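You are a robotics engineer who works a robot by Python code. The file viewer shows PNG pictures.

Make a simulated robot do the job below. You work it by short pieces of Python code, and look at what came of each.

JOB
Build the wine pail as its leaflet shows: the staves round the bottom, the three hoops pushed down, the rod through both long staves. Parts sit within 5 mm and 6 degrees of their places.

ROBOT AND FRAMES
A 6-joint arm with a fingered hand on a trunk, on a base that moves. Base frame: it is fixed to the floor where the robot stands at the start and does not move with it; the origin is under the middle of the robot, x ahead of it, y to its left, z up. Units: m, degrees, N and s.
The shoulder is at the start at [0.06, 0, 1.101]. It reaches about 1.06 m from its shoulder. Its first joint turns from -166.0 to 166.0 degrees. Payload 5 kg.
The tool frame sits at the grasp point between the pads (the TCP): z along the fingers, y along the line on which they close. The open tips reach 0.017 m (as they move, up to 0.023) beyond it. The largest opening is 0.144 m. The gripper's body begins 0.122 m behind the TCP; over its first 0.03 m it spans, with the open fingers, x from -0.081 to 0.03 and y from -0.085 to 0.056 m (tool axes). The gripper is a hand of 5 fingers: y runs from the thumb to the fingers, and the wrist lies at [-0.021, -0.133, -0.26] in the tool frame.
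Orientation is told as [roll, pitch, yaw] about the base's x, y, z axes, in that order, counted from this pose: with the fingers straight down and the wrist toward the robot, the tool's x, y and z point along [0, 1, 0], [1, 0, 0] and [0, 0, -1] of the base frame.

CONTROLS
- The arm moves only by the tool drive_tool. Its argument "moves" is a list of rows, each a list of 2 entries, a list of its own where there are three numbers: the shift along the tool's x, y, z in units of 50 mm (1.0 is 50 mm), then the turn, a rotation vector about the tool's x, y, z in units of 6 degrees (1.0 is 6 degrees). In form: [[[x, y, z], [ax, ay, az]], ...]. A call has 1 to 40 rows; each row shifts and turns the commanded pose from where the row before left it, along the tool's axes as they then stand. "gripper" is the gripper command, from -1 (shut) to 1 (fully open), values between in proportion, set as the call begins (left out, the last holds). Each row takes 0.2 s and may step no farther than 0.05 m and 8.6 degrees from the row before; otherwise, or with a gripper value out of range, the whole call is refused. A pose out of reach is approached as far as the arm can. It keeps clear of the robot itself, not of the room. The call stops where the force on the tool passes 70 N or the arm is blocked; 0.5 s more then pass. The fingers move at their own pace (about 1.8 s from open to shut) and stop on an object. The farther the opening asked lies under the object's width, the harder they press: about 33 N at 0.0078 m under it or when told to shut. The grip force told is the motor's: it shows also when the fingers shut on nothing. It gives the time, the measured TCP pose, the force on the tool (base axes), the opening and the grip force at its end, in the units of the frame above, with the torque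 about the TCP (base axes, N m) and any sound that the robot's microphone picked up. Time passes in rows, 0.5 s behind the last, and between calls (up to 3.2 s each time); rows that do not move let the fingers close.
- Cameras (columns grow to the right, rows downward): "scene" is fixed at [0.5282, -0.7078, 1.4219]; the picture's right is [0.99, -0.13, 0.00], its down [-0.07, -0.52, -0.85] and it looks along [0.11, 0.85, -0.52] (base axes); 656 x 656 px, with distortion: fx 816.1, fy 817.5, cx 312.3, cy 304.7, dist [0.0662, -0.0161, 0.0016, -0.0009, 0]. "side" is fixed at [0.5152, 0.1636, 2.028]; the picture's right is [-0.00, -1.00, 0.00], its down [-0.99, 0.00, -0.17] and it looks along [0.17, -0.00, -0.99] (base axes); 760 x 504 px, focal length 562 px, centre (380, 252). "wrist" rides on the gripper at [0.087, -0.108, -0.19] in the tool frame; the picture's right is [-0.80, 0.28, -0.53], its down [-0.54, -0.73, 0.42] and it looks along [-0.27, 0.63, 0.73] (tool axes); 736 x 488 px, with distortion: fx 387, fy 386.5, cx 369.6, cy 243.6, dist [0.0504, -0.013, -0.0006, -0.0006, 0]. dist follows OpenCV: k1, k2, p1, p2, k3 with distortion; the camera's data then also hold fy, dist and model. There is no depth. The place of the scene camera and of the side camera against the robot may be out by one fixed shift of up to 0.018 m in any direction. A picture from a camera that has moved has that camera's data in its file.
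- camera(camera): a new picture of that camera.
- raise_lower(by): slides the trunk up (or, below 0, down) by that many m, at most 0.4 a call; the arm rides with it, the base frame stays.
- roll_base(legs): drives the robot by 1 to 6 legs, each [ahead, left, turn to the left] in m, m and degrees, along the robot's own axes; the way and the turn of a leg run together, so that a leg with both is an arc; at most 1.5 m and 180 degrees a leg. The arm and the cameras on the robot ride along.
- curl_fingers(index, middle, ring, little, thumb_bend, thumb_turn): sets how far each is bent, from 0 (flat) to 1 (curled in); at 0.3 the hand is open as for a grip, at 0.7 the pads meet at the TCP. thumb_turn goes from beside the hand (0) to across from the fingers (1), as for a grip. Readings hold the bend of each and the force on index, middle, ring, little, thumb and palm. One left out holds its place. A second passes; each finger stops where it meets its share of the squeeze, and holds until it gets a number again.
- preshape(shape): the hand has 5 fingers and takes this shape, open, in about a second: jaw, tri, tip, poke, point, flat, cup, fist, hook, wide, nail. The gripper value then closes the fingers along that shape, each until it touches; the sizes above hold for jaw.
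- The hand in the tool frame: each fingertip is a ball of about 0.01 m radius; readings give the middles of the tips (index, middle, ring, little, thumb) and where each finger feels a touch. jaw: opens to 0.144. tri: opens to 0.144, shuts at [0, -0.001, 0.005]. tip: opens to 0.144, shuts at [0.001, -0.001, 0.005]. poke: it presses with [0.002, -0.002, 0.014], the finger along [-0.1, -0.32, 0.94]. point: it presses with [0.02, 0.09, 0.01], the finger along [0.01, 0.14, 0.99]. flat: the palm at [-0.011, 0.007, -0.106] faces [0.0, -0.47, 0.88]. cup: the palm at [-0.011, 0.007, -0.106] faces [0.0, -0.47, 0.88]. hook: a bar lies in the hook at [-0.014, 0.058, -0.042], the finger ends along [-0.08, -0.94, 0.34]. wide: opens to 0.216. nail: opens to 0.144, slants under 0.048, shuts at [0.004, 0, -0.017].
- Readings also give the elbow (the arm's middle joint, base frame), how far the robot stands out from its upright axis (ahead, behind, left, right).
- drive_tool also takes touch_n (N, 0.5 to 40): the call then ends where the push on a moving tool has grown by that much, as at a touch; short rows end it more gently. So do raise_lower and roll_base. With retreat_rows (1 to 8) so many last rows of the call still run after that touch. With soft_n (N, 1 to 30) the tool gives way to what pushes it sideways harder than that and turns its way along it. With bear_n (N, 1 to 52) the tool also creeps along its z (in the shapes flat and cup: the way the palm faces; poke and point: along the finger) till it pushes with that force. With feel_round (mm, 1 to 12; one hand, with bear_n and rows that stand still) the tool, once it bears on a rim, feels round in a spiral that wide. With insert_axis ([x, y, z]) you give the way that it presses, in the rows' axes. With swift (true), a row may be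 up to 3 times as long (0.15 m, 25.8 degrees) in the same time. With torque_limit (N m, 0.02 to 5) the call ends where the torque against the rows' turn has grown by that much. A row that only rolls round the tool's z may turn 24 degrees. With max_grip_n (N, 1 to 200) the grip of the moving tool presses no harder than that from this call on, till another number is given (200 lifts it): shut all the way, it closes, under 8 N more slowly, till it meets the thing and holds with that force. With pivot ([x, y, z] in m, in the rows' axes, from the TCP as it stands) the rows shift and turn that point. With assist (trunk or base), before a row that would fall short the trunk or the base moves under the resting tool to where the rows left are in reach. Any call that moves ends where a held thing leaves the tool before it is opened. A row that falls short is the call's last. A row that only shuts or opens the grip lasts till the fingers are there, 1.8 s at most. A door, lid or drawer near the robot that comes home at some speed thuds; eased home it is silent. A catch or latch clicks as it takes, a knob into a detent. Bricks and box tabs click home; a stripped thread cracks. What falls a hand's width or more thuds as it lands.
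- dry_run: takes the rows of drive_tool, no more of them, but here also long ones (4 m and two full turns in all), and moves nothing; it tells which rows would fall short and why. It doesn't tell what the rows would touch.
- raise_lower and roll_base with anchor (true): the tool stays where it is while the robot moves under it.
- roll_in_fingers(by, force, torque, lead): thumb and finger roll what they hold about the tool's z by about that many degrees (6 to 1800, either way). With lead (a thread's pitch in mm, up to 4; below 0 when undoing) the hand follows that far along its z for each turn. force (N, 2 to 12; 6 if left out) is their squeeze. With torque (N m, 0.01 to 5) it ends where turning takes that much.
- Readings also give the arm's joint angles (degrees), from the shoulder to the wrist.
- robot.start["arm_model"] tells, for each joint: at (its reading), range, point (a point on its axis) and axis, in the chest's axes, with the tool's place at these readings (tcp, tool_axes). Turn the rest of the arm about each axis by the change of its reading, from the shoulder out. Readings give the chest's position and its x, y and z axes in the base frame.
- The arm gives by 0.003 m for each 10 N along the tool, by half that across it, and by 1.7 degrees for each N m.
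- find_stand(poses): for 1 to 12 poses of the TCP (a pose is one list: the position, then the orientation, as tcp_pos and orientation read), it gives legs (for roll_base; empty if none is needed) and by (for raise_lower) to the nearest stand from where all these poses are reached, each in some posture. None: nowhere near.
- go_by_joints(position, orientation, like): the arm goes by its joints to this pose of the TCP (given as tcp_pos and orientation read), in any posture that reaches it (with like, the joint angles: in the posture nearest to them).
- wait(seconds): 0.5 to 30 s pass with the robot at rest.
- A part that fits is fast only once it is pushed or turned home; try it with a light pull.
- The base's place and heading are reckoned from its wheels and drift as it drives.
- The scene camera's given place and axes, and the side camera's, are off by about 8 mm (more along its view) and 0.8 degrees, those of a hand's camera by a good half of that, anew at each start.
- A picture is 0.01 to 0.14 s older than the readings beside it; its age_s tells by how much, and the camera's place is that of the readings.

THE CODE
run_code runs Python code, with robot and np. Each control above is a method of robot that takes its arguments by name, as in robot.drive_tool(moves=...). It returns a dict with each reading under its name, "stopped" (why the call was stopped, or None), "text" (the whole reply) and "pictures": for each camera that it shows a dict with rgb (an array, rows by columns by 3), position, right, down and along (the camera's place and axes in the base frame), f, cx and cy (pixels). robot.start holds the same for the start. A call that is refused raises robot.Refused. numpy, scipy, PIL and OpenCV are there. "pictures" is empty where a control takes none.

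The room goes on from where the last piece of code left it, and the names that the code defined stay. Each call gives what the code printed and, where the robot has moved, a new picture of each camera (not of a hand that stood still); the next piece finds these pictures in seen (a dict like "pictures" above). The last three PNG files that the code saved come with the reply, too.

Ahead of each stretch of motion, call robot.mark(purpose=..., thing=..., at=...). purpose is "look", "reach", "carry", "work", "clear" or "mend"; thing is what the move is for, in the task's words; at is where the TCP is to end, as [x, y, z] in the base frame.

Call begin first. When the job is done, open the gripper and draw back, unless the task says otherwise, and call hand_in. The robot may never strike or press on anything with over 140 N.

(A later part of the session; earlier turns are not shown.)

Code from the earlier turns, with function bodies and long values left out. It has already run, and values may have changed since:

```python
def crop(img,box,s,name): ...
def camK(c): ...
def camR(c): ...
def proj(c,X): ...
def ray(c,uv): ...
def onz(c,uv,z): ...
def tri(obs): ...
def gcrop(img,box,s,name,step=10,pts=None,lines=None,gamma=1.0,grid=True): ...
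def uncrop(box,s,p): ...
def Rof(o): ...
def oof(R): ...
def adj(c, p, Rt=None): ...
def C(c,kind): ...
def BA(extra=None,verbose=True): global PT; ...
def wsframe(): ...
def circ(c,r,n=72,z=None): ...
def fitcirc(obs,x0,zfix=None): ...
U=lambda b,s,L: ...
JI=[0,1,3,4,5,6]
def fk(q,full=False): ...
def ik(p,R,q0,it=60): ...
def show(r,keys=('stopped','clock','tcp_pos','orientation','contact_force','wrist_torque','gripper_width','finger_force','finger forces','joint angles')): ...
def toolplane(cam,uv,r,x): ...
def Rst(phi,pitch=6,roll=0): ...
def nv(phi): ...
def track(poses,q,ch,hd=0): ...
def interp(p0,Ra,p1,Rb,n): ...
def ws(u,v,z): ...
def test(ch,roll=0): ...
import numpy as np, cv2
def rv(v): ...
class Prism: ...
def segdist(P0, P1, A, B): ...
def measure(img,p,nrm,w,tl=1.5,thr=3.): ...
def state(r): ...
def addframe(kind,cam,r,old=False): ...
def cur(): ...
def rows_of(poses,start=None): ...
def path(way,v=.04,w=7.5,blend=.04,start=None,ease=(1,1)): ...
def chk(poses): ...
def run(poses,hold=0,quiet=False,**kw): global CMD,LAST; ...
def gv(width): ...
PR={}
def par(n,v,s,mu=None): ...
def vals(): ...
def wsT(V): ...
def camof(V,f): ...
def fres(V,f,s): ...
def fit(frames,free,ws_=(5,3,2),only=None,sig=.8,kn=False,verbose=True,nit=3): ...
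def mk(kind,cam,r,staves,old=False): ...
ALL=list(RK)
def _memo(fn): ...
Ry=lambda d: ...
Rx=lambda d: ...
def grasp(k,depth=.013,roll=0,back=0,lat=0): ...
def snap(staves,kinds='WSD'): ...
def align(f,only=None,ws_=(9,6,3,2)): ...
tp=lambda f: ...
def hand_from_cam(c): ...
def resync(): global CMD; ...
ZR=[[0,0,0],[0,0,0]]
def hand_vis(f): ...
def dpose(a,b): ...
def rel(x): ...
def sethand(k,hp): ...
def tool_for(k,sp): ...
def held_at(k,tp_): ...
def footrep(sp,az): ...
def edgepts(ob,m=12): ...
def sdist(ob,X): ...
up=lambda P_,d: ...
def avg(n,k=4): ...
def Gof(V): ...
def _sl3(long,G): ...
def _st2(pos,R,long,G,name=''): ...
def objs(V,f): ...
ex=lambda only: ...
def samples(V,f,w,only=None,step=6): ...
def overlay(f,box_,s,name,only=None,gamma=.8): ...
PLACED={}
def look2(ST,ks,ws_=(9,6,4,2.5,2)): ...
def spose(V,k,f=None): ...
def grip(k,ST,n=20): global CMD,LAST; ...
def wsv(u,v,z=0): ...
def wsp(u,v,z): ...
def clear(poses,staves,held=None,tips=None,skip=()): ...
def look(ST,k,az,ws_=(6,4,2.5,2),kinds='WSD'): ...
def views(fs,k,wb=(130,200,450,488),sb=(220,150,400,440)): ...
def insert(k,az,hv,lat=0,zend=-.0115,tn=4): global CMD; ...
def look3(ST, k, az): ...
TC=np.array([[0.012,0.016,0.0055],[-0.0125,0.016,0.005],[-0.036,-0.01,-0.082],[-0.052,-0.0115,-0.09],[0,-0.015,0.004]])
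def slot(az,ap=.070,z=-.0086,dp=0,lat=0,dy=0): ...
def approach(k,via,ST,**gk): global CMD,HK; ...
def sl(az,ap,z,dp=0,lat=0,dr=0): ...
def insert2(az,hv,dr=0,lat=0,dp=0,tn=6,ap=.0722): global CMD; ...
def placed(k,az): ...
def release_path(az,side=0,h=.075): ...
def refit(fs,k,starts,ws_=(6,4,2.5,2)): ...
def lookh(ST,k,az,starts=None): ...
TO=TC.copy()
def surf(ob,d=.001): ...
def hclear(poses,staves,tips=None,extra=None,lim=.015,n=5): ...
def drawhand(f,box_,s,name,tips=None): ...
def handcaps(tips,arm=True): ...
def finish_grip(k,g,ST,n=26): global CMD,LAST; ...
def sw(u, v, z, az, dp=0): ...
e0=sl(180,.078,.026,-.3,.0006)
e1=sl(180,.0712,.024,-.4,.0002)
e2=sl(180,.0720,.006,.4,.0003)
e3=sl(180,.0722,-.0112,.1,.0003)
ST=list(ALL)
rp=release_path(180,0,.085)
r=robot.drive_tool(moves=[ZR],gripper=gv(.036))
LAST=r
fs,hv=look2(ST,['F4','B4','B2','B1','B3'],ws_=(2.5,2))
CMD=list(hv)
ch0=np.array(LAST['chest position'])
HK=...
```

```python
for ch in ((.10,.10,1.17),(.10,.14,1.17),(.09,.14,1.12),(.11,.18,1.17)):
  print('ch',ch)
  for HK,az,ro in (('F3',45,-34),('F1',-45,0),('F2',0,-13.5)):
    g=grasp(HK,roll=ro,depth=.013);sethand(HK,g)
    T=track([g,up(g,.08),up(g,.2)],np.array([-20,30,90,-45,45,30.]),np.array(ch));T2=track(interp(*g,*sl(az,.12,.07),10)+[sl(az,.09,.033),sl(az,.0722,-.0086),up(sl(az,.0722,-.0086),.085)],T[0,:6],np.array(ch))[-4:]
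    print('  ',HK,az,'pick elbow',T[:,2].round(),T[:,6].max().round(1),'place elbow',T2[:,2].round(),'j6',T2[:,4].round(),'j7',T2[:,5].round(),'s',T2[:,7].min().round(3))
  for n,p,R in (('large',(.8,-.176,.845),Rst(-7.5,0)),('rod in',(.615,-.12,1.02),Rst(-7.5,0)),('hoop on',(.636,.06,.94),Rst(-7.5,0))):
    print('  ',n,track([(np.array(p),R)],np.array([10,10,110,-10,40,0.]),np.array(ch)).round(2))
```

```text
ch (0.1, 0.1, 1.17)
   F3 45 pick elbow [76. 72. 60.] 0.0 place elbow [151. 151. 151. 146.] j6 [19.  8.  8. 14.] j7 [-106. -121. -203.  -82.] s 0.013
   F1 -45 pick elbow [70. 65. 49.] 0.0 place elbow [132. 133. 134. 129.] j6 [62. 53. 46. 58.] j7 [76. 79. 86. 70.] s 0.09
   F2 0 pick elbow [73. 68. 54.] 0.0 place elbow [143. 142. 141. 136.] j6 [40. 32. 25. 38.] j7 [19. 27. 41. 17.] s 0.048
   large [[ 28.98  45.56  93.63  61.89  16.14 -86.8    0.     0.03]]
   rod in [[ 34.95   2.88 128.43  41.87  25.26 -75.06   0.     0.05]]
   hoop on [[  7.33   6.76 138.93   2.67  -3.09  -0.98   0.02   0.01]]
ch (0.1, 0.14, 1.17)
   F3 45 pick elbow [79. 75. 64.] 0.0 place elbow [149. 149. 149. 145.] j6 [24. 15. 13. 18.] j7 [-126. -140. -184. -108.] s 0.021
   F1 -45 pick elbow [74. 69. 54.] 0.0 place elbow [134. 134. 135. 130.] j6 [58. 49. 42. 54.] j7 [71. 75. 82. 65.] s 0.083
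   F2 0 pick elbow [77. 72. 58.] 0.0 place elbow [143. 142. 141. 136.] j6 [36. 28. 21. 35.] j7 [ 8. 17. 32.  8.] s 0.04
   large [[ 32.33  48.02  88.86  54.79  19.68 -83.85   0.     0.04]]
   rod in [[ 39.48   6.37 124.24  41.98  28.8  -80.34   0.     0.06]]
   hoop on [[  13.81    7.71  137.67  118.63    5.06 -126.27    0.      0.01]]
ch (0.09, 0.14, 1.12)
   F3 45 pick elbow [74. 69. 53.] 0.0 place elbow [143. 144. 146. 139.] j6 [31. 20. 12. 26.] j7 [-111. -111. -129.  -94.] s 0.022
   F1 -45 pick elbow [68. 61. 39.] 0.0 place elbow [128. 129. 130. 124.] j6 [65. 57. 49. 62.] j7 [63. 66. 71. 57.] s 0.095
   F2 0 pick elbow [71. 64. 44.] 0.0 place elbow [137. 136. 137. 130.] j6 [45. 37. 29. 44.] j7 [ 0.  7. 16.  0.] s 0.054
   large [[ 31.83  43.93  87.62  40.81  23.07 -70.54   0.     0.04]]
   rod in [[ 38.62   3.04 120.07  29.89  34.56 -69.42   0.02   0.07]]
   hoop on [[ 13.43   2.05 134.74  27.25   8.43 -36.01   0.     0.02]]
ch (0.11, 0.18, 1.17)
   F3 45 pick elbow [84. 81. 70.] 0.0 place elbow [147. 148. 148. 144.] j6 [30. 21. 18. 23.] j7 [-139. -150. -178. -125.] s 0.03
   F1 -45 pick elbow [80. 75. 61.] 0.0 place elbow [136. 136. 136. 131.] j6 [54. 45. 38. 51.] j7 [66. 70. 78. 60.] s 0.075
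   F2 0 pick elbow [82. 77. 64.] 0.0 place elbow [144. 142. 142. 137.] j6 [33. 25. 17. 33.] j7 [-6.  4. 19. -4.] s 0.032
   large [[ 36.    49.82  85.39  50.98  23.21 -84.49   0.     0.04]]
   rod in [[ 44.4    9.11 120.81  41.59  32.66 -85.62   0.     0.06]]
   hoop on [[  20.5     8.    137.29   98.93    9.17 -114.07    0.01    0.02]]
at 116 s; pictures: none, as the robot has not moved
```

```python
for ch in ((.157,-.043,1.0),(.14,.08,1.0),(.12,.10,1.0),(.12,.12,.96),(.10,.12,1.02)):
  print('ch',ch)
  for HK,az,ro in (('F3',45,-34),('F1',-45,0),('F2',0,-13.5)):
    g=grasp(HK,roll=ro,depth=.013);sethand(HK,g)
    T=track([g,up(g,.05),(g[0]+[-.06,-.02,.08],g[1])],np.array([-20,30,90,-45,45,30.]),np.array(ch));T2=track(interp(*g,*sl(az,.12,.07),10)+[sl(az,.09,.033),sl(az,.0722,-.0086),up(sl(az,.0722,-.0086),.085)],T[0,:6],np.array(ch))[-4:]
    print('  ',HK,az,'pick elbow',T[:,2].round(),T[:,6].max().round(1),'place elbow',T2[:,2].round(),'j6',T2[:,4].round(),'j7',T2[:,5].round(),'s',T2[:,7].min().round(3))
  print('  ',[(n,track([(np.array(p),R)],np.array([10,10,110,-10,40,0.]),np.array(ch))[0,[2,4,7]].round(2)) for n,p,R in (('large',(.8,-.176,.845),Rst(-7.5,0)),('rod in',(.615,-.12,1.02),Rst(-7.5,0)),('hoop on',(.636,.06,.94),Rst(-7.5,0)),('rod',(.81,.24,.84),Rst(-7.5,0)))])
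```

```text
ch (0.157, -0.043, 1.0)
   F3 45 pick elbow [60. 53. 68.] 0.0 place elbow [137. 139. 143. 132.] j6 [59. 51. 43. 57.] j7 [-36. -26. -16. -29.] s 0.061
   F1 -45 pick elbow [48. 36. 57.] 0.0 place elbow [110. 115. 120. 110.] j6 [104.  94.  86. 100.] j7 [66. 68. 73. 61.] s 0.124
   F2 0 pick elbow [54. 45. 62.] 0.0 place elbow [124. 126. 129. 119.] j6 [87. 77. 69. 82.] j7 [20. 24. 29. 17.] s 0.109
   [('large', array([114.72,  17.79,   0.04])), ('rod in', array([130.78,  48.08,   0.07])), ('hoop on', array([136.2 ,  38.77,   0.07])), ('rod', array([101.48,  37.37,   0.07]))]
ch (0.14, 0.08, 1.0)
   F3 45 pick elbow [73. 67. 79.] 0.0 place elbow [136. 140. 143. 132.] j6 [53. 44. 34. 49.] j7 [-85. -75. -68. -71.] s 0.045
   F1 -45 pick elbow [64. 57. 71.] 0.0 place elbow [118. 122. 126. 115.] j6 [93. 83. 75. 88.] j7 [54. 56. 60. 48.] s 0.121
   F2 0 pick elbow [68. 61. 74.] 0.0 place elbow [128. 130. 133. 122.] j6 [74. 65. 57. 70.] j7 [-2.  2.  7. -3.] s 0.086
   [('large', array([102.04,  27.12,   0.06])), ('rod in', array([121.28,  51.07,   0.09])), ('hoop on', array([136.04,  31.14,   0.05])), ('rod', array([108.86,  26.88,   0.05]))]
ch (0.12, 0.1, 1.0)
   F3 45 pick elbow [70. 63. 77.] 0.0 place elbow [134. 137. 141. 130.] j6 [51. 42. 33. 47.] j7 [-91. -82. -76. -77.] s 0.046
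   F1 -45 pick elbow [61. 53. 68.] 0.0 place elbow [117. 120. 124. 113.] j6 [89. 80. 72. 85.] j7 [51. 53. 57. 46.] s 0.12
   F2 0 pick elbow [65. 57. 71.] 0.0 place elbow [126. 128. 130. 120.] j6 [70. 62. 54. 68.] j7 [-6. -2.  3. -7.] s 0.085
   [('large', array([96.2 , 29.47,  0.06])), ('rod in', array([117.15,  50.83,   0.09])), ('hoop on', array([132.83,  30.18,   0.05])), ('rod', array([106.19,  25.97,   0.05]))]
ch (0.12, 0.12, 0.96)
   F3 45 pick elbow [67. 59. 72.] 0.0 place elbow [127. 131. 135. 124.] j6 [59. 49. 41. 54.] j7 [-97. -89. -84. -84.] s 0.056
   F1 -45 pick elbow [57. 47. 63.] 0.0 place elbow [112. 115. 120. 108.] j6 [94. 85. 76. 89.] j7 [43. 45. 49. 38.] s 0.122
   F2 0 pick elbow [61. 52. 66.] 0.0 place elbow [120. 122. 126. 114.] j6 [75. 67. 59. 73.] j7 [-14. -10.  -6. -15.] s 0.089
   [('large', array([91.95, 35.89,  0.07])), ('rod in', array([110.48,  57.99,   0.1 ])), ('hoop on', array([128.43,  37.52,   0.06])), ('rod', array([105.3 ,  29.43,   0.06]))]
ch (0.1, 0.12, 1.02)
   F3 45 pick elbow [68. 62. 76.] 0.0 place elbow [134. 137. 140. 130.] j6 [47. 37. 28. 43.] j7 [-96. -88. -85. -82.] s 0.043
   F1 -45 pick elbow [59. 52. 68.] 0.0 place elbow [117. 120. 123. 114.] j6 [83. 74. 66. 79.] j7 [51. 53. 57. 46.] s 0.116
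   F2 0 pick elbow [63. 56. 71.] 0.0 place elbow [127. 128. 130. 120.] j6 [64. 56. 48. 62.] j7 [-8. -3.  2. -8.] s 0.08
   [('large', array([90.75, 29.84,  0.06])), ('rod in', array([114.93,  47.9 ,   0.09])), ('hoop on', array([131.07,  26.08,   0.05])), ('rod', array([103.93,  23.15,   0.05]))]
at 116 s; pictures: none, as the robot has not moved
```

```python
HK='F3';GK=dict(roll=-33,depth=.0155,lat=.002);g=grasp(HK,**GK);sethand(HK,g);PR['F3h'][0]+=[0,-.001,0,0,0,-1.3]
pl=[sl(45,.0722,.024,0,0,-1.4),sl(45,.0722,-.0086)];hclear(pl,list(PLACED),TC);hclear([pl[-1],up(pl[-1],.08)],list(PLACED),TO)
m1=(np.array([.76,.10,1.10]),Rst(-100,6,-20))
pl=path([m1,up(g,.08),up(g,.04)]);chk(pl);hclear([tuple(CMD)]+pl+[g],ST,n=2,lim=.02)
```

```text
hand: [('B1', 'f2', 7.2, 1.0), ('B1', 'f1', 8.0, 0.4), ('B3', 'f1', 11.3, 1.0)]
  hand: [('B1', 'f2', 7.2, 0.0), ('B3', 'f1', 7.9, 0.0), ('B1', 'f1', 8.4, 0.8), ('B3', 'f0', 14.3, 0.4)]
rows 27 q min [-33.  27.  57. -77.  78.  20.] max [ -5.  45.  87. -26. 144. 142.] err 0.0 smin 0.052 dq 9.0
  hand: [('F3', 'f0', 10.7, 27.5), ('F3', 'th', 12.0, 28.0), ('F3', 'f1', 12.4, 28.0)]
at 116 s; pictures: none, as the robot has not moved
```

```python
robot.mark(purpose='reach',thing='short stave',at=list(map(float,g[0])))
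run(pl,gripper=gv(.04));finish_grip(HK,g,ST)
ST=[k for k in ALL if k!=HK]
ax=held_at(HK,CMD)[1]@np.array([.117,0,1.])
top=sl(45,.102,.235,0,.022,-1)
way=[(CMD[0]+ax*.05,CMD[1]),sw(.16,.12,.17,5,-1),sw(.12,.085,.24,12,0),sw(0,-.005,.25,35,0),top]
pl=path(way,blend=.04);chk(pl);clear([tuple(CMD)]+pl+[up(top,-.17)],ST,HK)
print(robot.dry_run(moves=rows_of(pl))['text'])
```

```text
{'stopped': None, 'clock': 121.9, 'tcp_pos': [0.8581, 0.1777, 1.0296], 'orientation': [-33.0, 7.6, -7.2], 'contact_force': [1.0, -0.9, -0.1], 'wrist_torque': [0.03, -0.01, -0.03], 'gripper_width': 0.0392, 'finger_force': 0.1, 'finger forces': [0.0, 0.0, 0.0, 0.0, 0.0, 0.1], 'joint angles': [-32.7, 42.5, 0.0, 71.3, -68.3, 78.3, 23.9]}
   joints allow a turn about the tool's z of [60.0, -90.0]
  off mm [ 0.2  0.9 -0.3] deg [-0.14  0.05 -0.07]
n81 [-0.0003 -0.0006  0.      0.0002  0.0008  0.001 ] 598 0.21
vis-cmd (array([-0. ,  1.2, -1. ]), array([-0.22,  0.12, -0.07]))
n82 [0.0003 0.0006 0.0001 0.0008 0.0005 0.0015] 586 0.21
vis-cmd (array([-0.4,  1. ,  0.3]), array([ 0.26,  0.15, -0.14]))
in hand [-0.0113  0.007  -0.007  -3.6383 -5.8386 32.9354]
{'stopped': None, 'clock': 124.7, 'tcp_pos': [0.8578, 0.1776, 0.9899], 'orientation': [-32.6, 7.6, -7.2], 'contact_force': [0.8, 1.1, 0.2], 'wrist_torque': [0.02, -0.02, -0.01], 'gripper_width': 0.0083, 'finger_force': 26.2, 'finger forces': [5.5, 2.3, 0.0, 0.0, 7.1, 0.1], 'joint angles': [-32.6, 44.7, 0.0, 73.0, -68.0, 74.5, 28.5]}
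   mean force [-0.09, 0.23, 0.04]
   touch [[0.013, 0.0049, 0.0055], [-0.0131, 0.0036, 0.0057], None, None, [-0.0012, -0.0112, 0.0047]]
   joints allow a turn about the tool's z of [60.0, -90.0]
[[0.0132, 0.0121, 0.0063], [-0.0118, 0.0136, 0.0061], [-0.0357, -0.0099, -0.0792], [-0.0508, -0.0124, -0.088], [0.0001, -0.0202, 0.0044]] [0.68, 0.68, 0.95, 0.96, 0.66, 1.0]
rows 15 q min [-33. -43.  70. -68.  60. -26.] max [-31.  44. 137. -44.  81.  26.] err 0.0 smin 0.068 dq 10.0
clear: [(('F3', 'rail0'), -1.2, 0, ''), (('F3', 'rail1'), 3.2, 0, ''), (('F3', 'matB'), 5.4, 0, ''), (('hand', 'F2'), 17.3, 0, 'f0')]
every row is in reach
fingertips at the last pose, as now bent (base frame): [[0.551, 0.04, 1.211], [0.567, 0.024, 1.225], [0.539, 0.037, 1.311], [0.544, 0.031, 1.326], [0.533, 0.013, 1.223]]
at 125 s; pictures: scene, wrist, side
```

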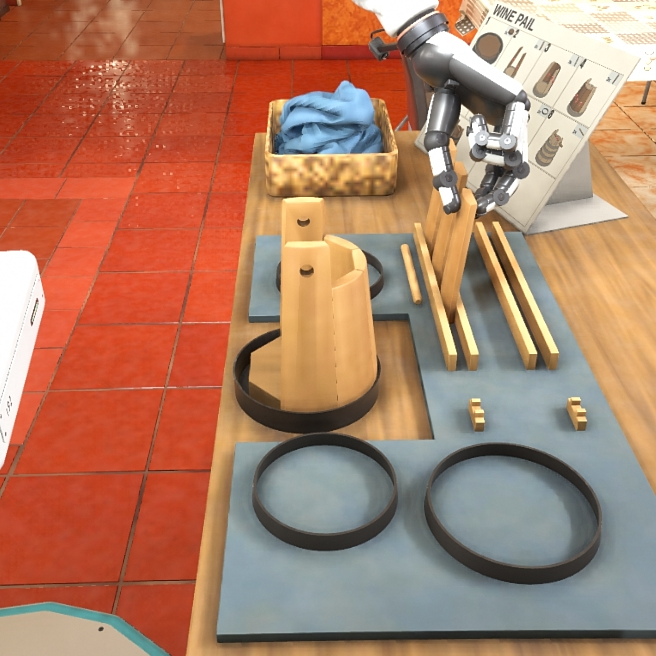

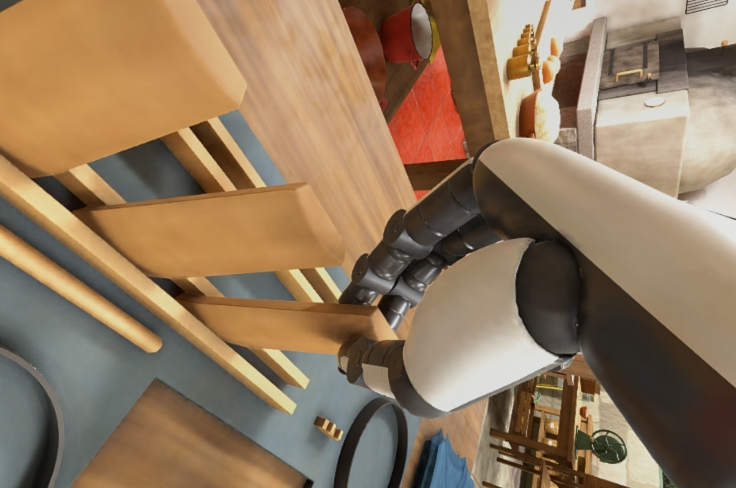

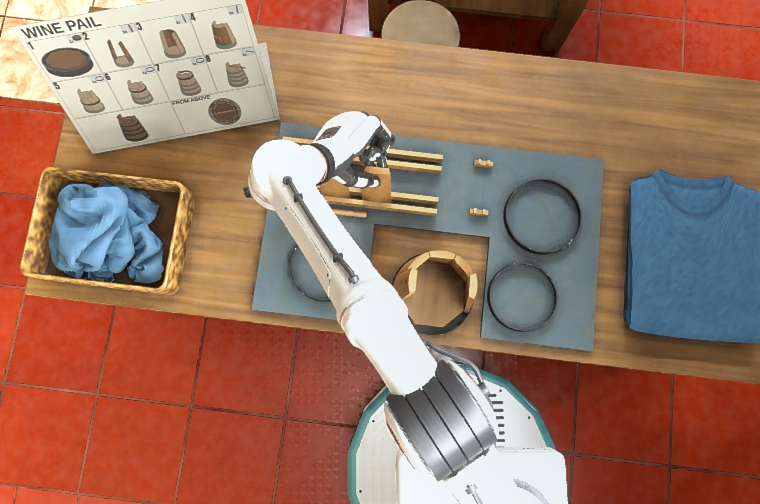

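```python
r=robot.drive_tool(moves=[ZR]);LAST=r;print(r['finger forces'],r['fingertips'])
assert r['finger forces'][4]>12
robot.mark(purpose='carry',thing='short stave',at=list(map(float,sl(45,.0722,-.0086)[0])))
run(pl);print(LAST['fingertips'])
fs,hv=lookh(ST,HK,45,(0,2,-2));views(fs,'F3h',wb=(60,180,450,488),sb=(150,30,400,320))
CMD=list(hv);clear([tuple(CMD),up(CMD,-.06),up(CMD,-.12),up(CMD,-.17)],ST,HK)
```

```text
[15.9, 10.4, 0.0, 0.0, 25.8, 0.1] [[0.014, 0.0109, 0.0057], [-0.013, 0.0125, 0.0049], [-0.0348, -0.0092, -0.0891], [-0.0514, -0.0087, -0.0972], [-0.0002, -0.0179, 0.0048]]
{'stopped': None, 'clock': 129.5, 'tcp_pos': [0.5484, 0.027, 1.2227], 'orientation': [-33.0, 6.6, 38.3], 'contact_force': [0.1, -0.1, -1.4], 'wrist_torque': [0.0, -0.02, -0.02], 'gripper_width': 0.0053, 'finger_force': 26.1, 'finger forces': [14.3, 12.1, 0.0, 0.0, 26.4, 0.1], 'joint angles': [-30.6, -42.8, 0.0, 136.8, -43.5, 60.0, -26.3]}
   touch [[0.0133, 0.0034, 0.0057], [-0.0133, 0.0052, 0.0062], None, None, [-0.001, -0.0102, 0.0051]]
   joints allow a turn about the tool's z of [220.0, -110.0]
  off mm [ 1.4 -2.  -2.1] deg [-0.18 -0.17  0.15]
[[0.012, 0.0109, 0.0061], [-0.0123, 0.0131, 0.0052], [-0.0365, -0.0067, -0.0938], [-0.0525, -0.0084, -0.1001], [-0.0002, -0.0179, 0.0048]]
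n83 [-0.0005  0.0001  0.0006 -0.0012  0.0014  0.0022] 347 0.18
vis-reading (array([-1.1,  1.4,  0.2]), array([0.01, 0.09, 0.11])) vis-cmd (array([ 0.3, -0.6, -1.9]), array([-0.16, -0.08,  0.25]))
[-0.0114  0.004  -0.0061 -1.8934 -7.5662 34.2193] 137.2
[-0.012   0.0043 -0.0082 -0.8654 -6.0858 31.9832] 189.0
[-0.0113  0.004  -0.0062 -1.8791 -7.5978 34.2279] 137.4
foot ap 106.7 lat 19.3 z 234.9 | top ap 83.9 lat 23.1 z 403.8 | yaw,pitch,roll [ 3.6  1.1 -0.8]
clear: []
at 130 s; pictures: scene, wrist, side
```

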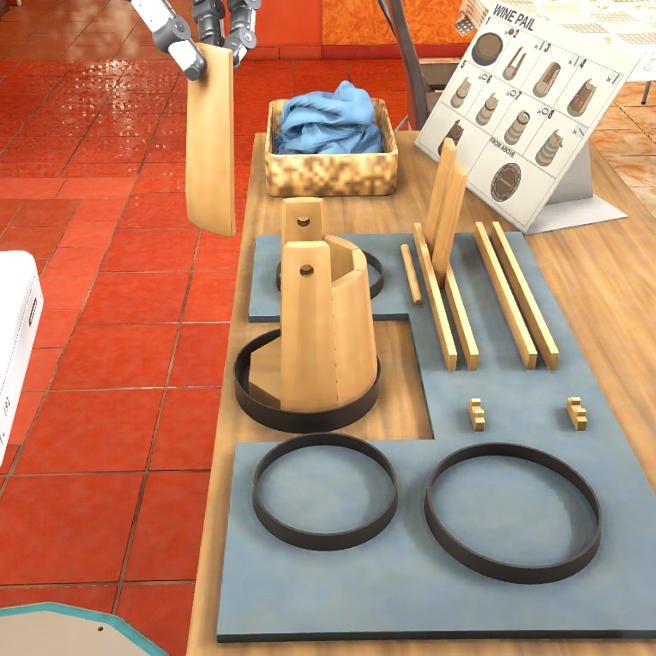

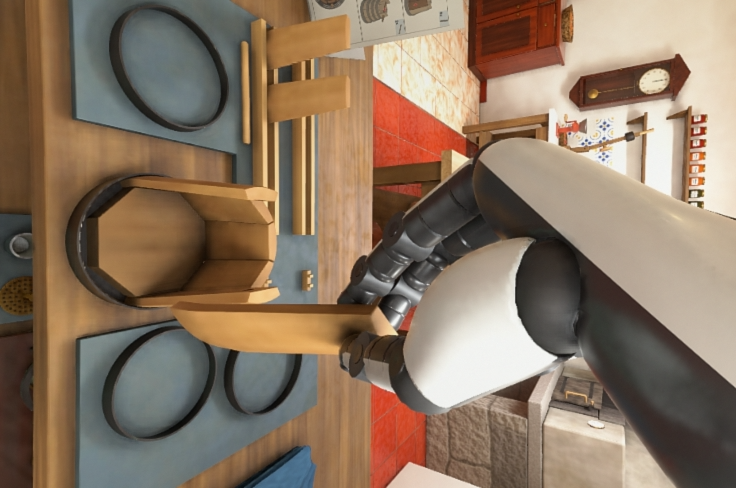

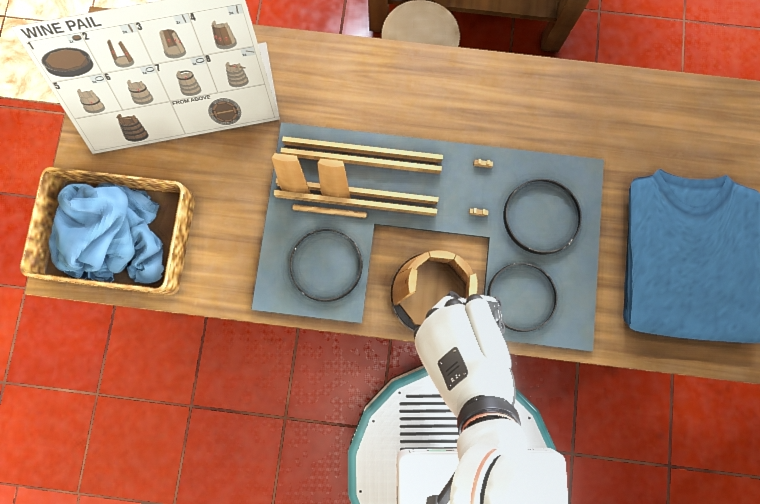

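```python
r=robot.raise_lower(by=-0.18);LAST=r;show(r);print(r['chest position'])
CMD[0]=CMD[0]+[0,0,-.18]
hov=sl(45,.076,.031,0,.007,-1)
pl=path([hov],v=.015);chk(pl);clear([tuple(CMD)]+pl,ST,HK)
run(pl)
fs,hv=lookh(ST,HK,45,(0,1.5));views(fs,'F3h',wb=(100,180,450,488),sb=(210,190,390,440))
```

```text
{'stopped': None, 'clock': 130.5, 'tcp_pos': [0.5487, 0.028, 1.1997], 'orientation': [-33.0, 6.6, 38.3], 'contact_force': [-0.6, 0.0, -0.9], 'wrist_torque': [0.01, 0.01, -0.07], 'gripper_width': 0.0053, 'finger_force': 26.0, 'finger forces': [14.3, 12.2, 0.1, 0.1, 26.3, 0.1], 'joint angles': [-30.6, -42.7, 0.0, 137.1, -43.6, 59.6, -25.9]}
   touch [[0.0136, 0.0038, 0.0059], [-0.0135, 0.0054, 0.0058], None, None, [-0.0012, -0.0098, 0.005]]
   out of reach, approached as far as the arm can row 1 (row 1: the arm would meet the robot's body; short by 0.156 m and 0.0 degrees)
[0.1556, -0.0428, 1.1505]
rows 5 q min [-30. -34. 154. -69.  29.   8.] max [-29. -25. 156. -57.  34.  25.] err 0.0 smin 0.049 dq 6.0
clear: [(('F3', 'B1_f'), 9.2, 4, ''), (('F3', 'B1'), 9.3, 4, ''), (('hand', 'B1'), 10.0, 4, 'f1'), (('F3', 'oct'), 11.6, 4, ''), (('hand', 'B3'), 13.3, 4, 'f1')]
{'stopped': None, 'clock': 131.8, 'tcp_pos': [0.5797, 0.0326, 1.1757], 'orientation': [-32.8, 5.4, 35.4], 'contact_force': [-0.4, 0.3, -1.0], 'wrist_torque': [-0.03, -0.03, 0.05], 'gripper_width': 0.0053, 'finger_force': 25.8, 'finger forces': [14.3, 12.1, 0.0, 0.0, 26.3, 0.1], 'joint angles': [-29.4, -36.6, 0.0, 137.5, -45.8, 52.6, -16.7]}
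   touch [[0.0135, 0.0042, 0.0061], [-0.0136, 0.0045, 0.0047], None, None, [-0.0002, -0.0103, 0.0051]]
   joints allow a turn about the tool's z of [220.0, -120.0]
  off mm [  1.2  -1.4 156.4] deg [ 0.32  0.01 -0.16]
n86 [ 0.0004 -0.0001  0.0001 -0.0005  0.0018  0.0006] 351 0.18
vis-reading (array([-1.1,  2. ,  0.2]), array([-0.16,  0.09,  0.09])) vis-cmd (array([  0.1,   0.6, 156.6]), array([ 0.15,  0.1 , -0.07]))
[-0.0117  0.0043 -0.0075 -0.8104 -6.0848 32.0618] 163.3
[-0.0117  0.0043 -0.0075 -0.8139 -6.083  32.0631] 163.1
foot ap 75.7 lat 6.2 z 186.8 | top ap 55.8 lat 8.6 z 356.1 | yaw,pitch,roll [ 0.7  0.  -0.7]
at 132 s; pictures: scene, wrist, side, v.png
```

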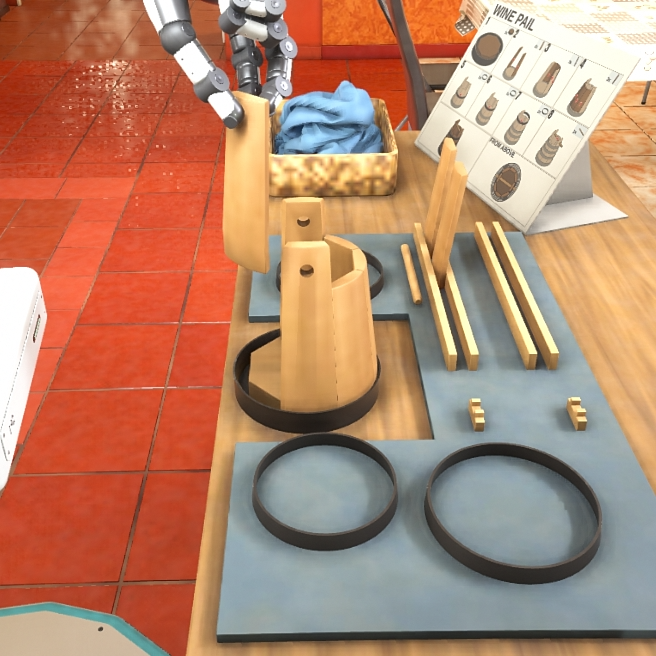

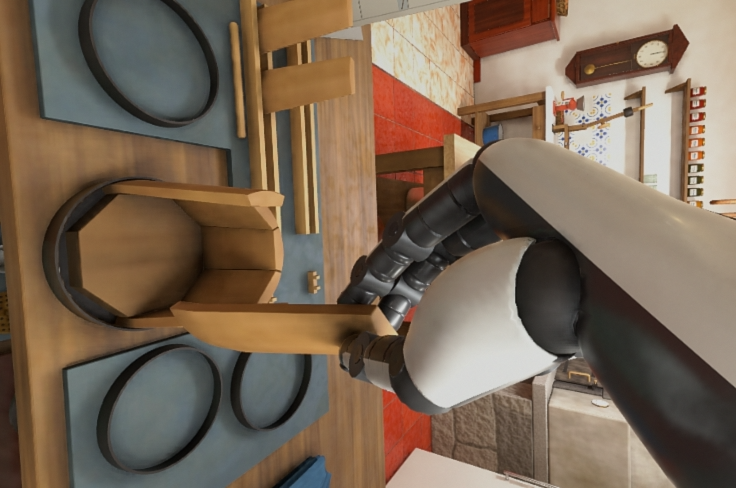

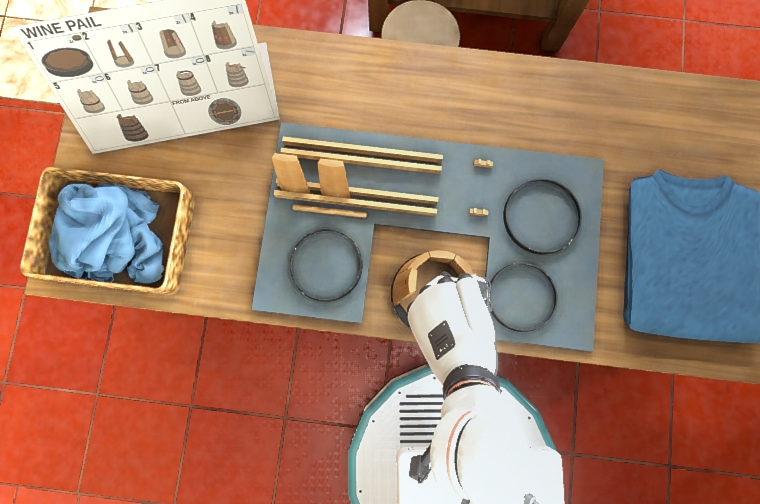

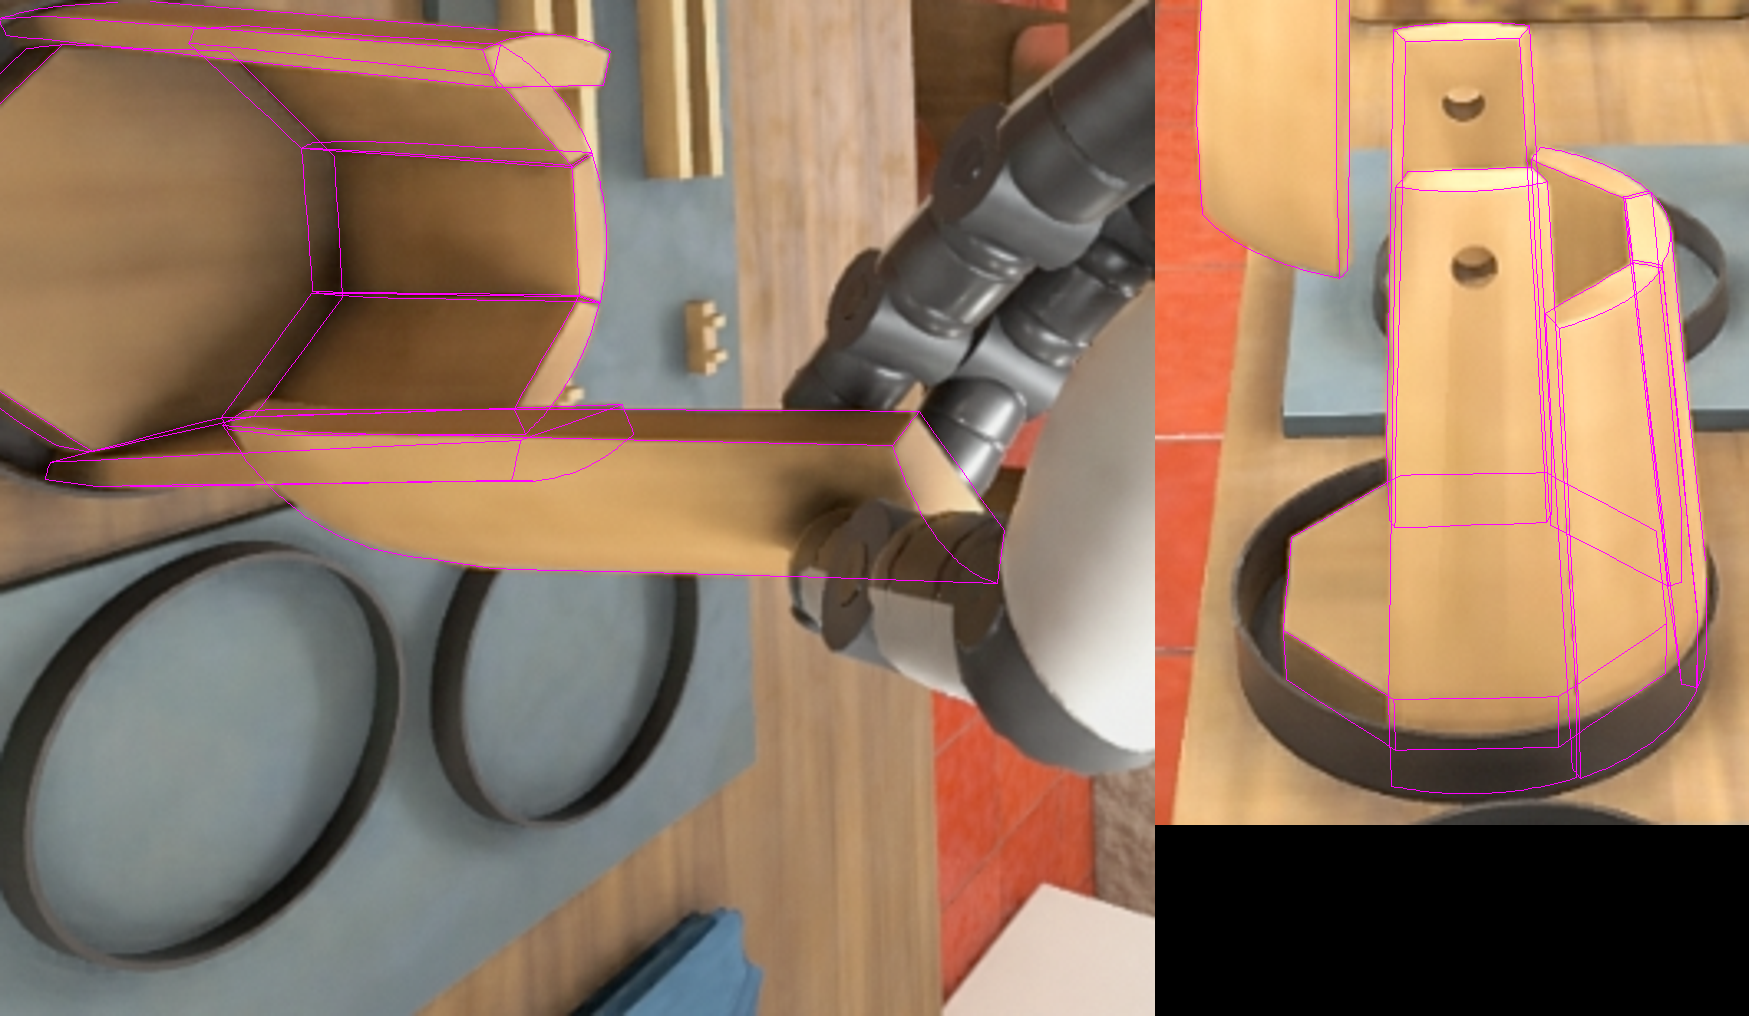

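```python
CMD=list(hv)
def pose6(P_): return [float(x) for x in np.r_[P_[0],oof(P_[1])]]
fin=sl(45,.0722,-.011);hov=sl(45,.076,.031,0,.007,-1)
print(robot.dry_run(moves=rows_of(path([hov,fin],v=.03)))['text'])
print(robot.find_stand(poses=[pose6(fin),pose6(hov),pose6(up(fin,.085))])['text'])
ch0=np.array(LAST['chest position']);q0=np.array(LAST['joint angles'])[JI]
for d in ((0,0,-.15),(-.08,0,-.1),(-.1,0,0),(-.08,.1,-.15)):
    print(d,track(interp(*CMD,*hov,6)+[fin,up(fin,.085)],q0,ch0+d)[-3:].round(2))
print(LAST['elbow'],LAST['stands out'])
```

```text
would fall short: row 5, 6, 7, 8 (row 5: joint 3 at its end (1 is at the shoulder); short by 0.029 m and 0.0 degrees; the last pose is in reach with the trunk moved by -0.15 m; with assist the robot looks for a place from which the rows are in reach)
fingertips at the last pose, as now bent (base frame): [[0.592, 0.039, 0.965], [0.608, 0.024, 0.98], [0.58, 0.044, 1.076], [0.586, 0.036, 1.091], [0.575, 0.015, 0.977]]
legs: [[-0.075, 0.0, 0.0]]
by: 0.0
(0, 0, -0.15) [[-29.54 -36.49 138.51 -46.42  51.71 -15.51   0.     0.07]
 [-26.32 -33.83 142.57 -44.75  43.05 -11.87   0.     0.06]
 [-26.32 -35.85 131.82 -41.54  56.19 -25.11   0.     0.07]]
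(-0.08, 0, -0.1) [[-22.06 -20.44 134.95 -45.77  34.85  -8.69   0.01   0.06]
 [-19.76 -16.09 137.41 -48.31  27.13  -1.79   0.     0.05]
 [-19.76 -21.34 129.1  -37.92  40.31 -21.13   0.01   0.07]]
(-0.1, 0, 0) [[-20.71  -7.91 139.87 -72.76  20.83  27.42   0.     0.04]
 [-18.58  -1.42 140.37 -93.65  16.75  50.38   0.     0.03]
 [-18.58 -11.45 135.7  -51.29  23.86   2.5    0.     0.04]]
(-0.08, 0.1, -0.15) [[ -2.79 -26.84 132.46 -18.01  36.22 -49.1    0.     0.05]
 [ -0.97 -22.98 135.37 -13.69  28.77 -49.57   0.01   0.05]
 [ -0.97 -25.83 125.39 -15.73  43.71 -55.93   0.     0.06]]
[0.0596, -0.1332, 1.4552] [0.484, 0.319, 0.319, 0.319]
at 132 s; pictures: scene, wrist, side
```

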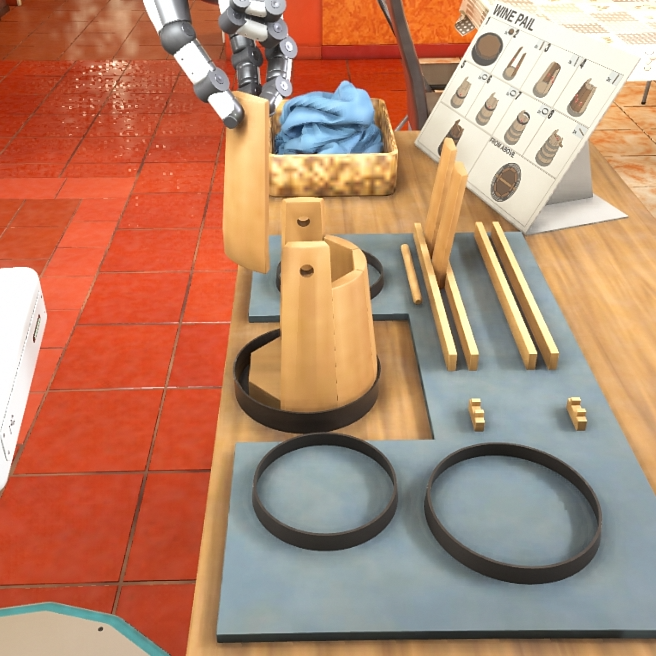

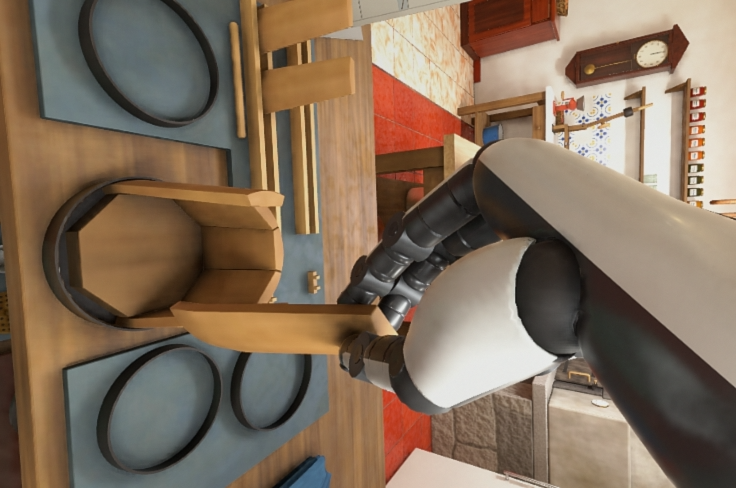

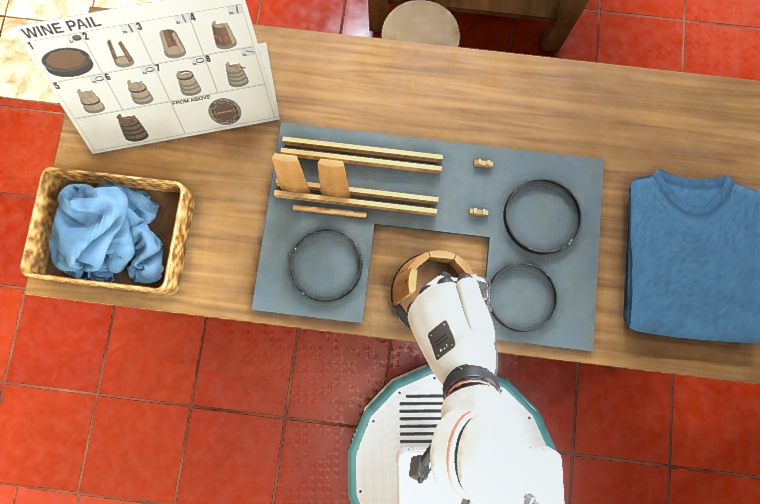

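```python
def short(r): return [k for k in r if 'out of reach' in k or 'short' in k]
clear([tuple(CMD),up(CMD,-.05),up(CMD,-.1),up(CMD,-.152)],ST,HK)
r=robot.raise_lower(by=-0.152);LAST=r;show(r);print(r['chest position'])
CMD=list(cur())
fs,hv=lookh(ST,HK,45,(0,));views(fs,'F3h',wb=(100,180,450,488),sb=(210,190,390,440))
```

```text
clear: [(('F3', 'B1'), 9.9, 2, ''), (('hand', 'B1'), 10.2, 2, 'f1'), (('F3', 'B1_f'), 11.7, 2, ''), (('F3', 'oct'), 15.5, 2, ''), (('hand', 'B3'), 16.0, 2, 'f1')]
{'stopped': None, 'clock': 133.7, 'tcp_pos': [0.5797, 0.0334, 1.0687], 'orientation': [-33.0, 5.3, 35.6], 'contact_force': [0.5, -0.2, -1.7], 'wrist_torque': [0.01, 0.0, 0.01], 'gripper_width': 0.0051, 'finger_force': 25.8, 'finger forces': [14.8, 12.0, 0.0, 0.0, 26.7, 0.0], 'joint angles': [-29.4, -36.8, 0.0, 137.4, -45.8, 52.7, -16.9]}
   touch [[0.0118, 0.0041, 0.0073], [-0.0129, 0.0044, 0.0049], None, None, [-0.0012, -0.0102, 0.0058]]
   out of reach, approached as far as the arm can row 1 (row 1: the arm would meet the robot's body; short by 0.043 m and 0.0 degrees)
[0.1556, -0.0429, 1.0398]
n89 [-0.0012 -0.0001 -0.0006 -0.     -0.0004  0.0014] 311 0.18
vis-reading (array([-1.4,  1.2, -0.9]), array([-0.05,  0.  , -0.07])) vis-cmd (array([-1.4,  1.2, -0.9]), array([-0.05,  0.  , -0.07]))
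[-0.0115  0.004  -0.0073 -0.9328 -6.1697 31.522 ] 154.2
foot ap 75.1 lat 4.4 z 78.4 | top ap 56.3 lat 8.9 z 247.8 | yaw,pitch,roll [ 0.7 -0.4 -1.5]
at 134 s; pictures: scene, wrist, side, v.png
```

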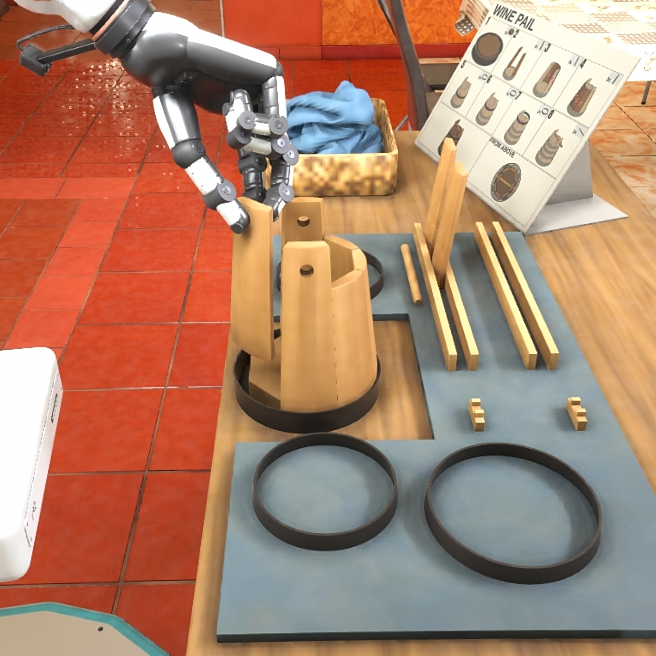

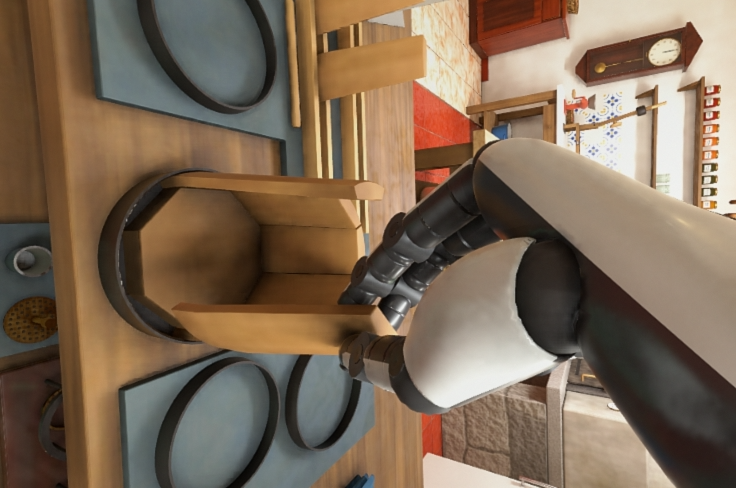

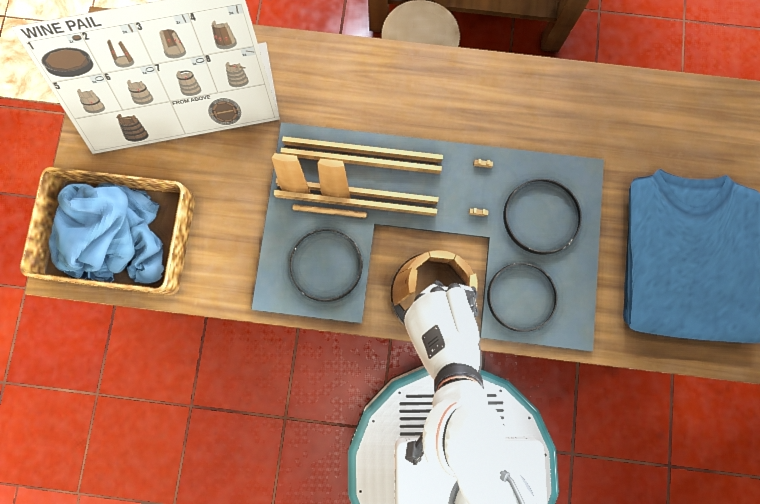

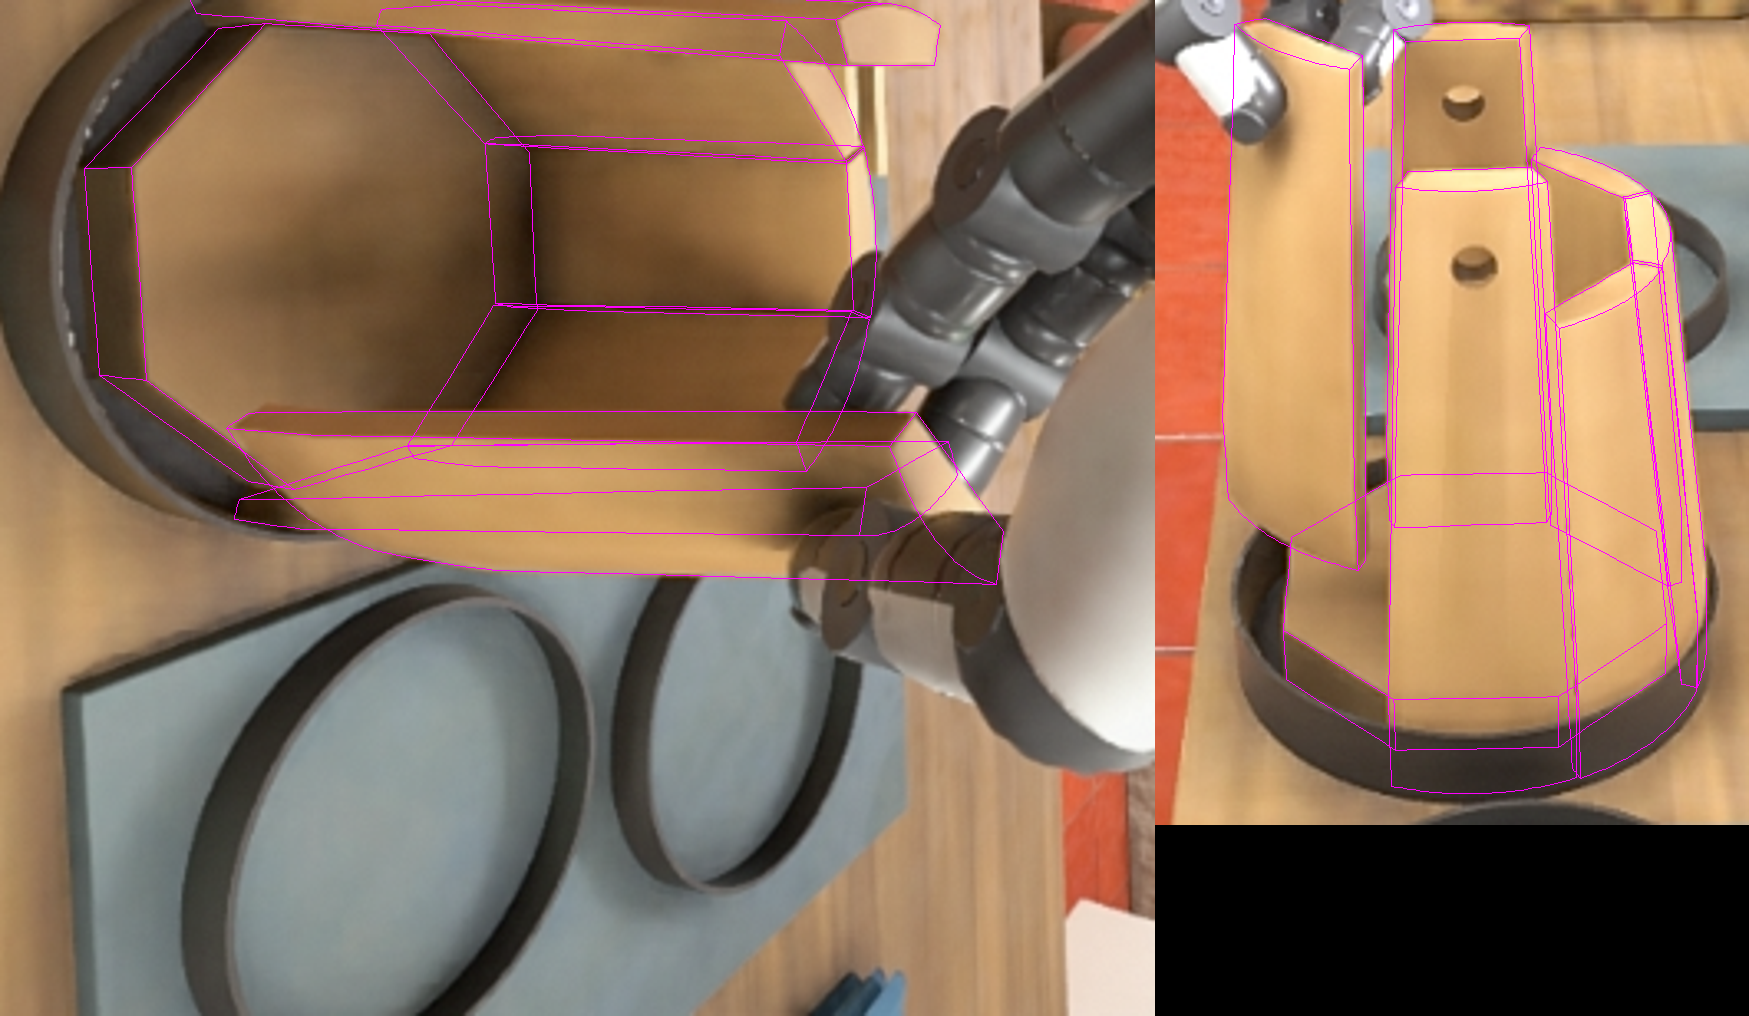

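```python
CMD=list(hv)
fin=sl(45,.0722,-.0115);hov=sl(45,.075,.031,0,.005,-1)
pl=path([hov,sl(45,.0722,.024,0,.0003,-1.2),fin],v=.01,blend=.004);T=chk(pl);print(T[[0,len(T)//2,-1]].round(1))
print(robot.dry_run(moves=rows_of(pl))['text'])
print(robot.dry_run(moves=rows_of([fin,up(fin,.04),up(fin,.085)]))['text'])
```

```text
rows 11 q min [-29. -37. 138. -47.  37. -16.] max [-26. -31. 146. -46.  52.  -5.] err 0.0 smin 0.055 dq 2.0
[[-29.4 -36.6 138.  -46.   52.1 -16.2   0.    0.1]
 [-28.3 -34.2 142.9 -47.1  44.5  -9.7   0.    0.1]
 [-25.8 -31.1 146.5 -47.3  36.5  -4.5   0.    0.1]]
every row is in reach
fingertips at the last pose, as now bent (base frame): [[0.592, 0.04, 0.964], [0.606, 0.025, 0.978], [0.581, 0.044, 1.076], [0.587, 0.036, 1.09], [0.575, 0.016, 0.976]]
every row is in reach
fingertips at the last pose, as now bent (base frame): [[0.592, 0.04, 1.049], [0.606, 0.024, 1.063], [0.581, 0.044, 1.161], [0.587, 0.036, 1.175], [0.575, 0.015, 1.061]]
at 134 s; pictures: scene, wrist, side
```

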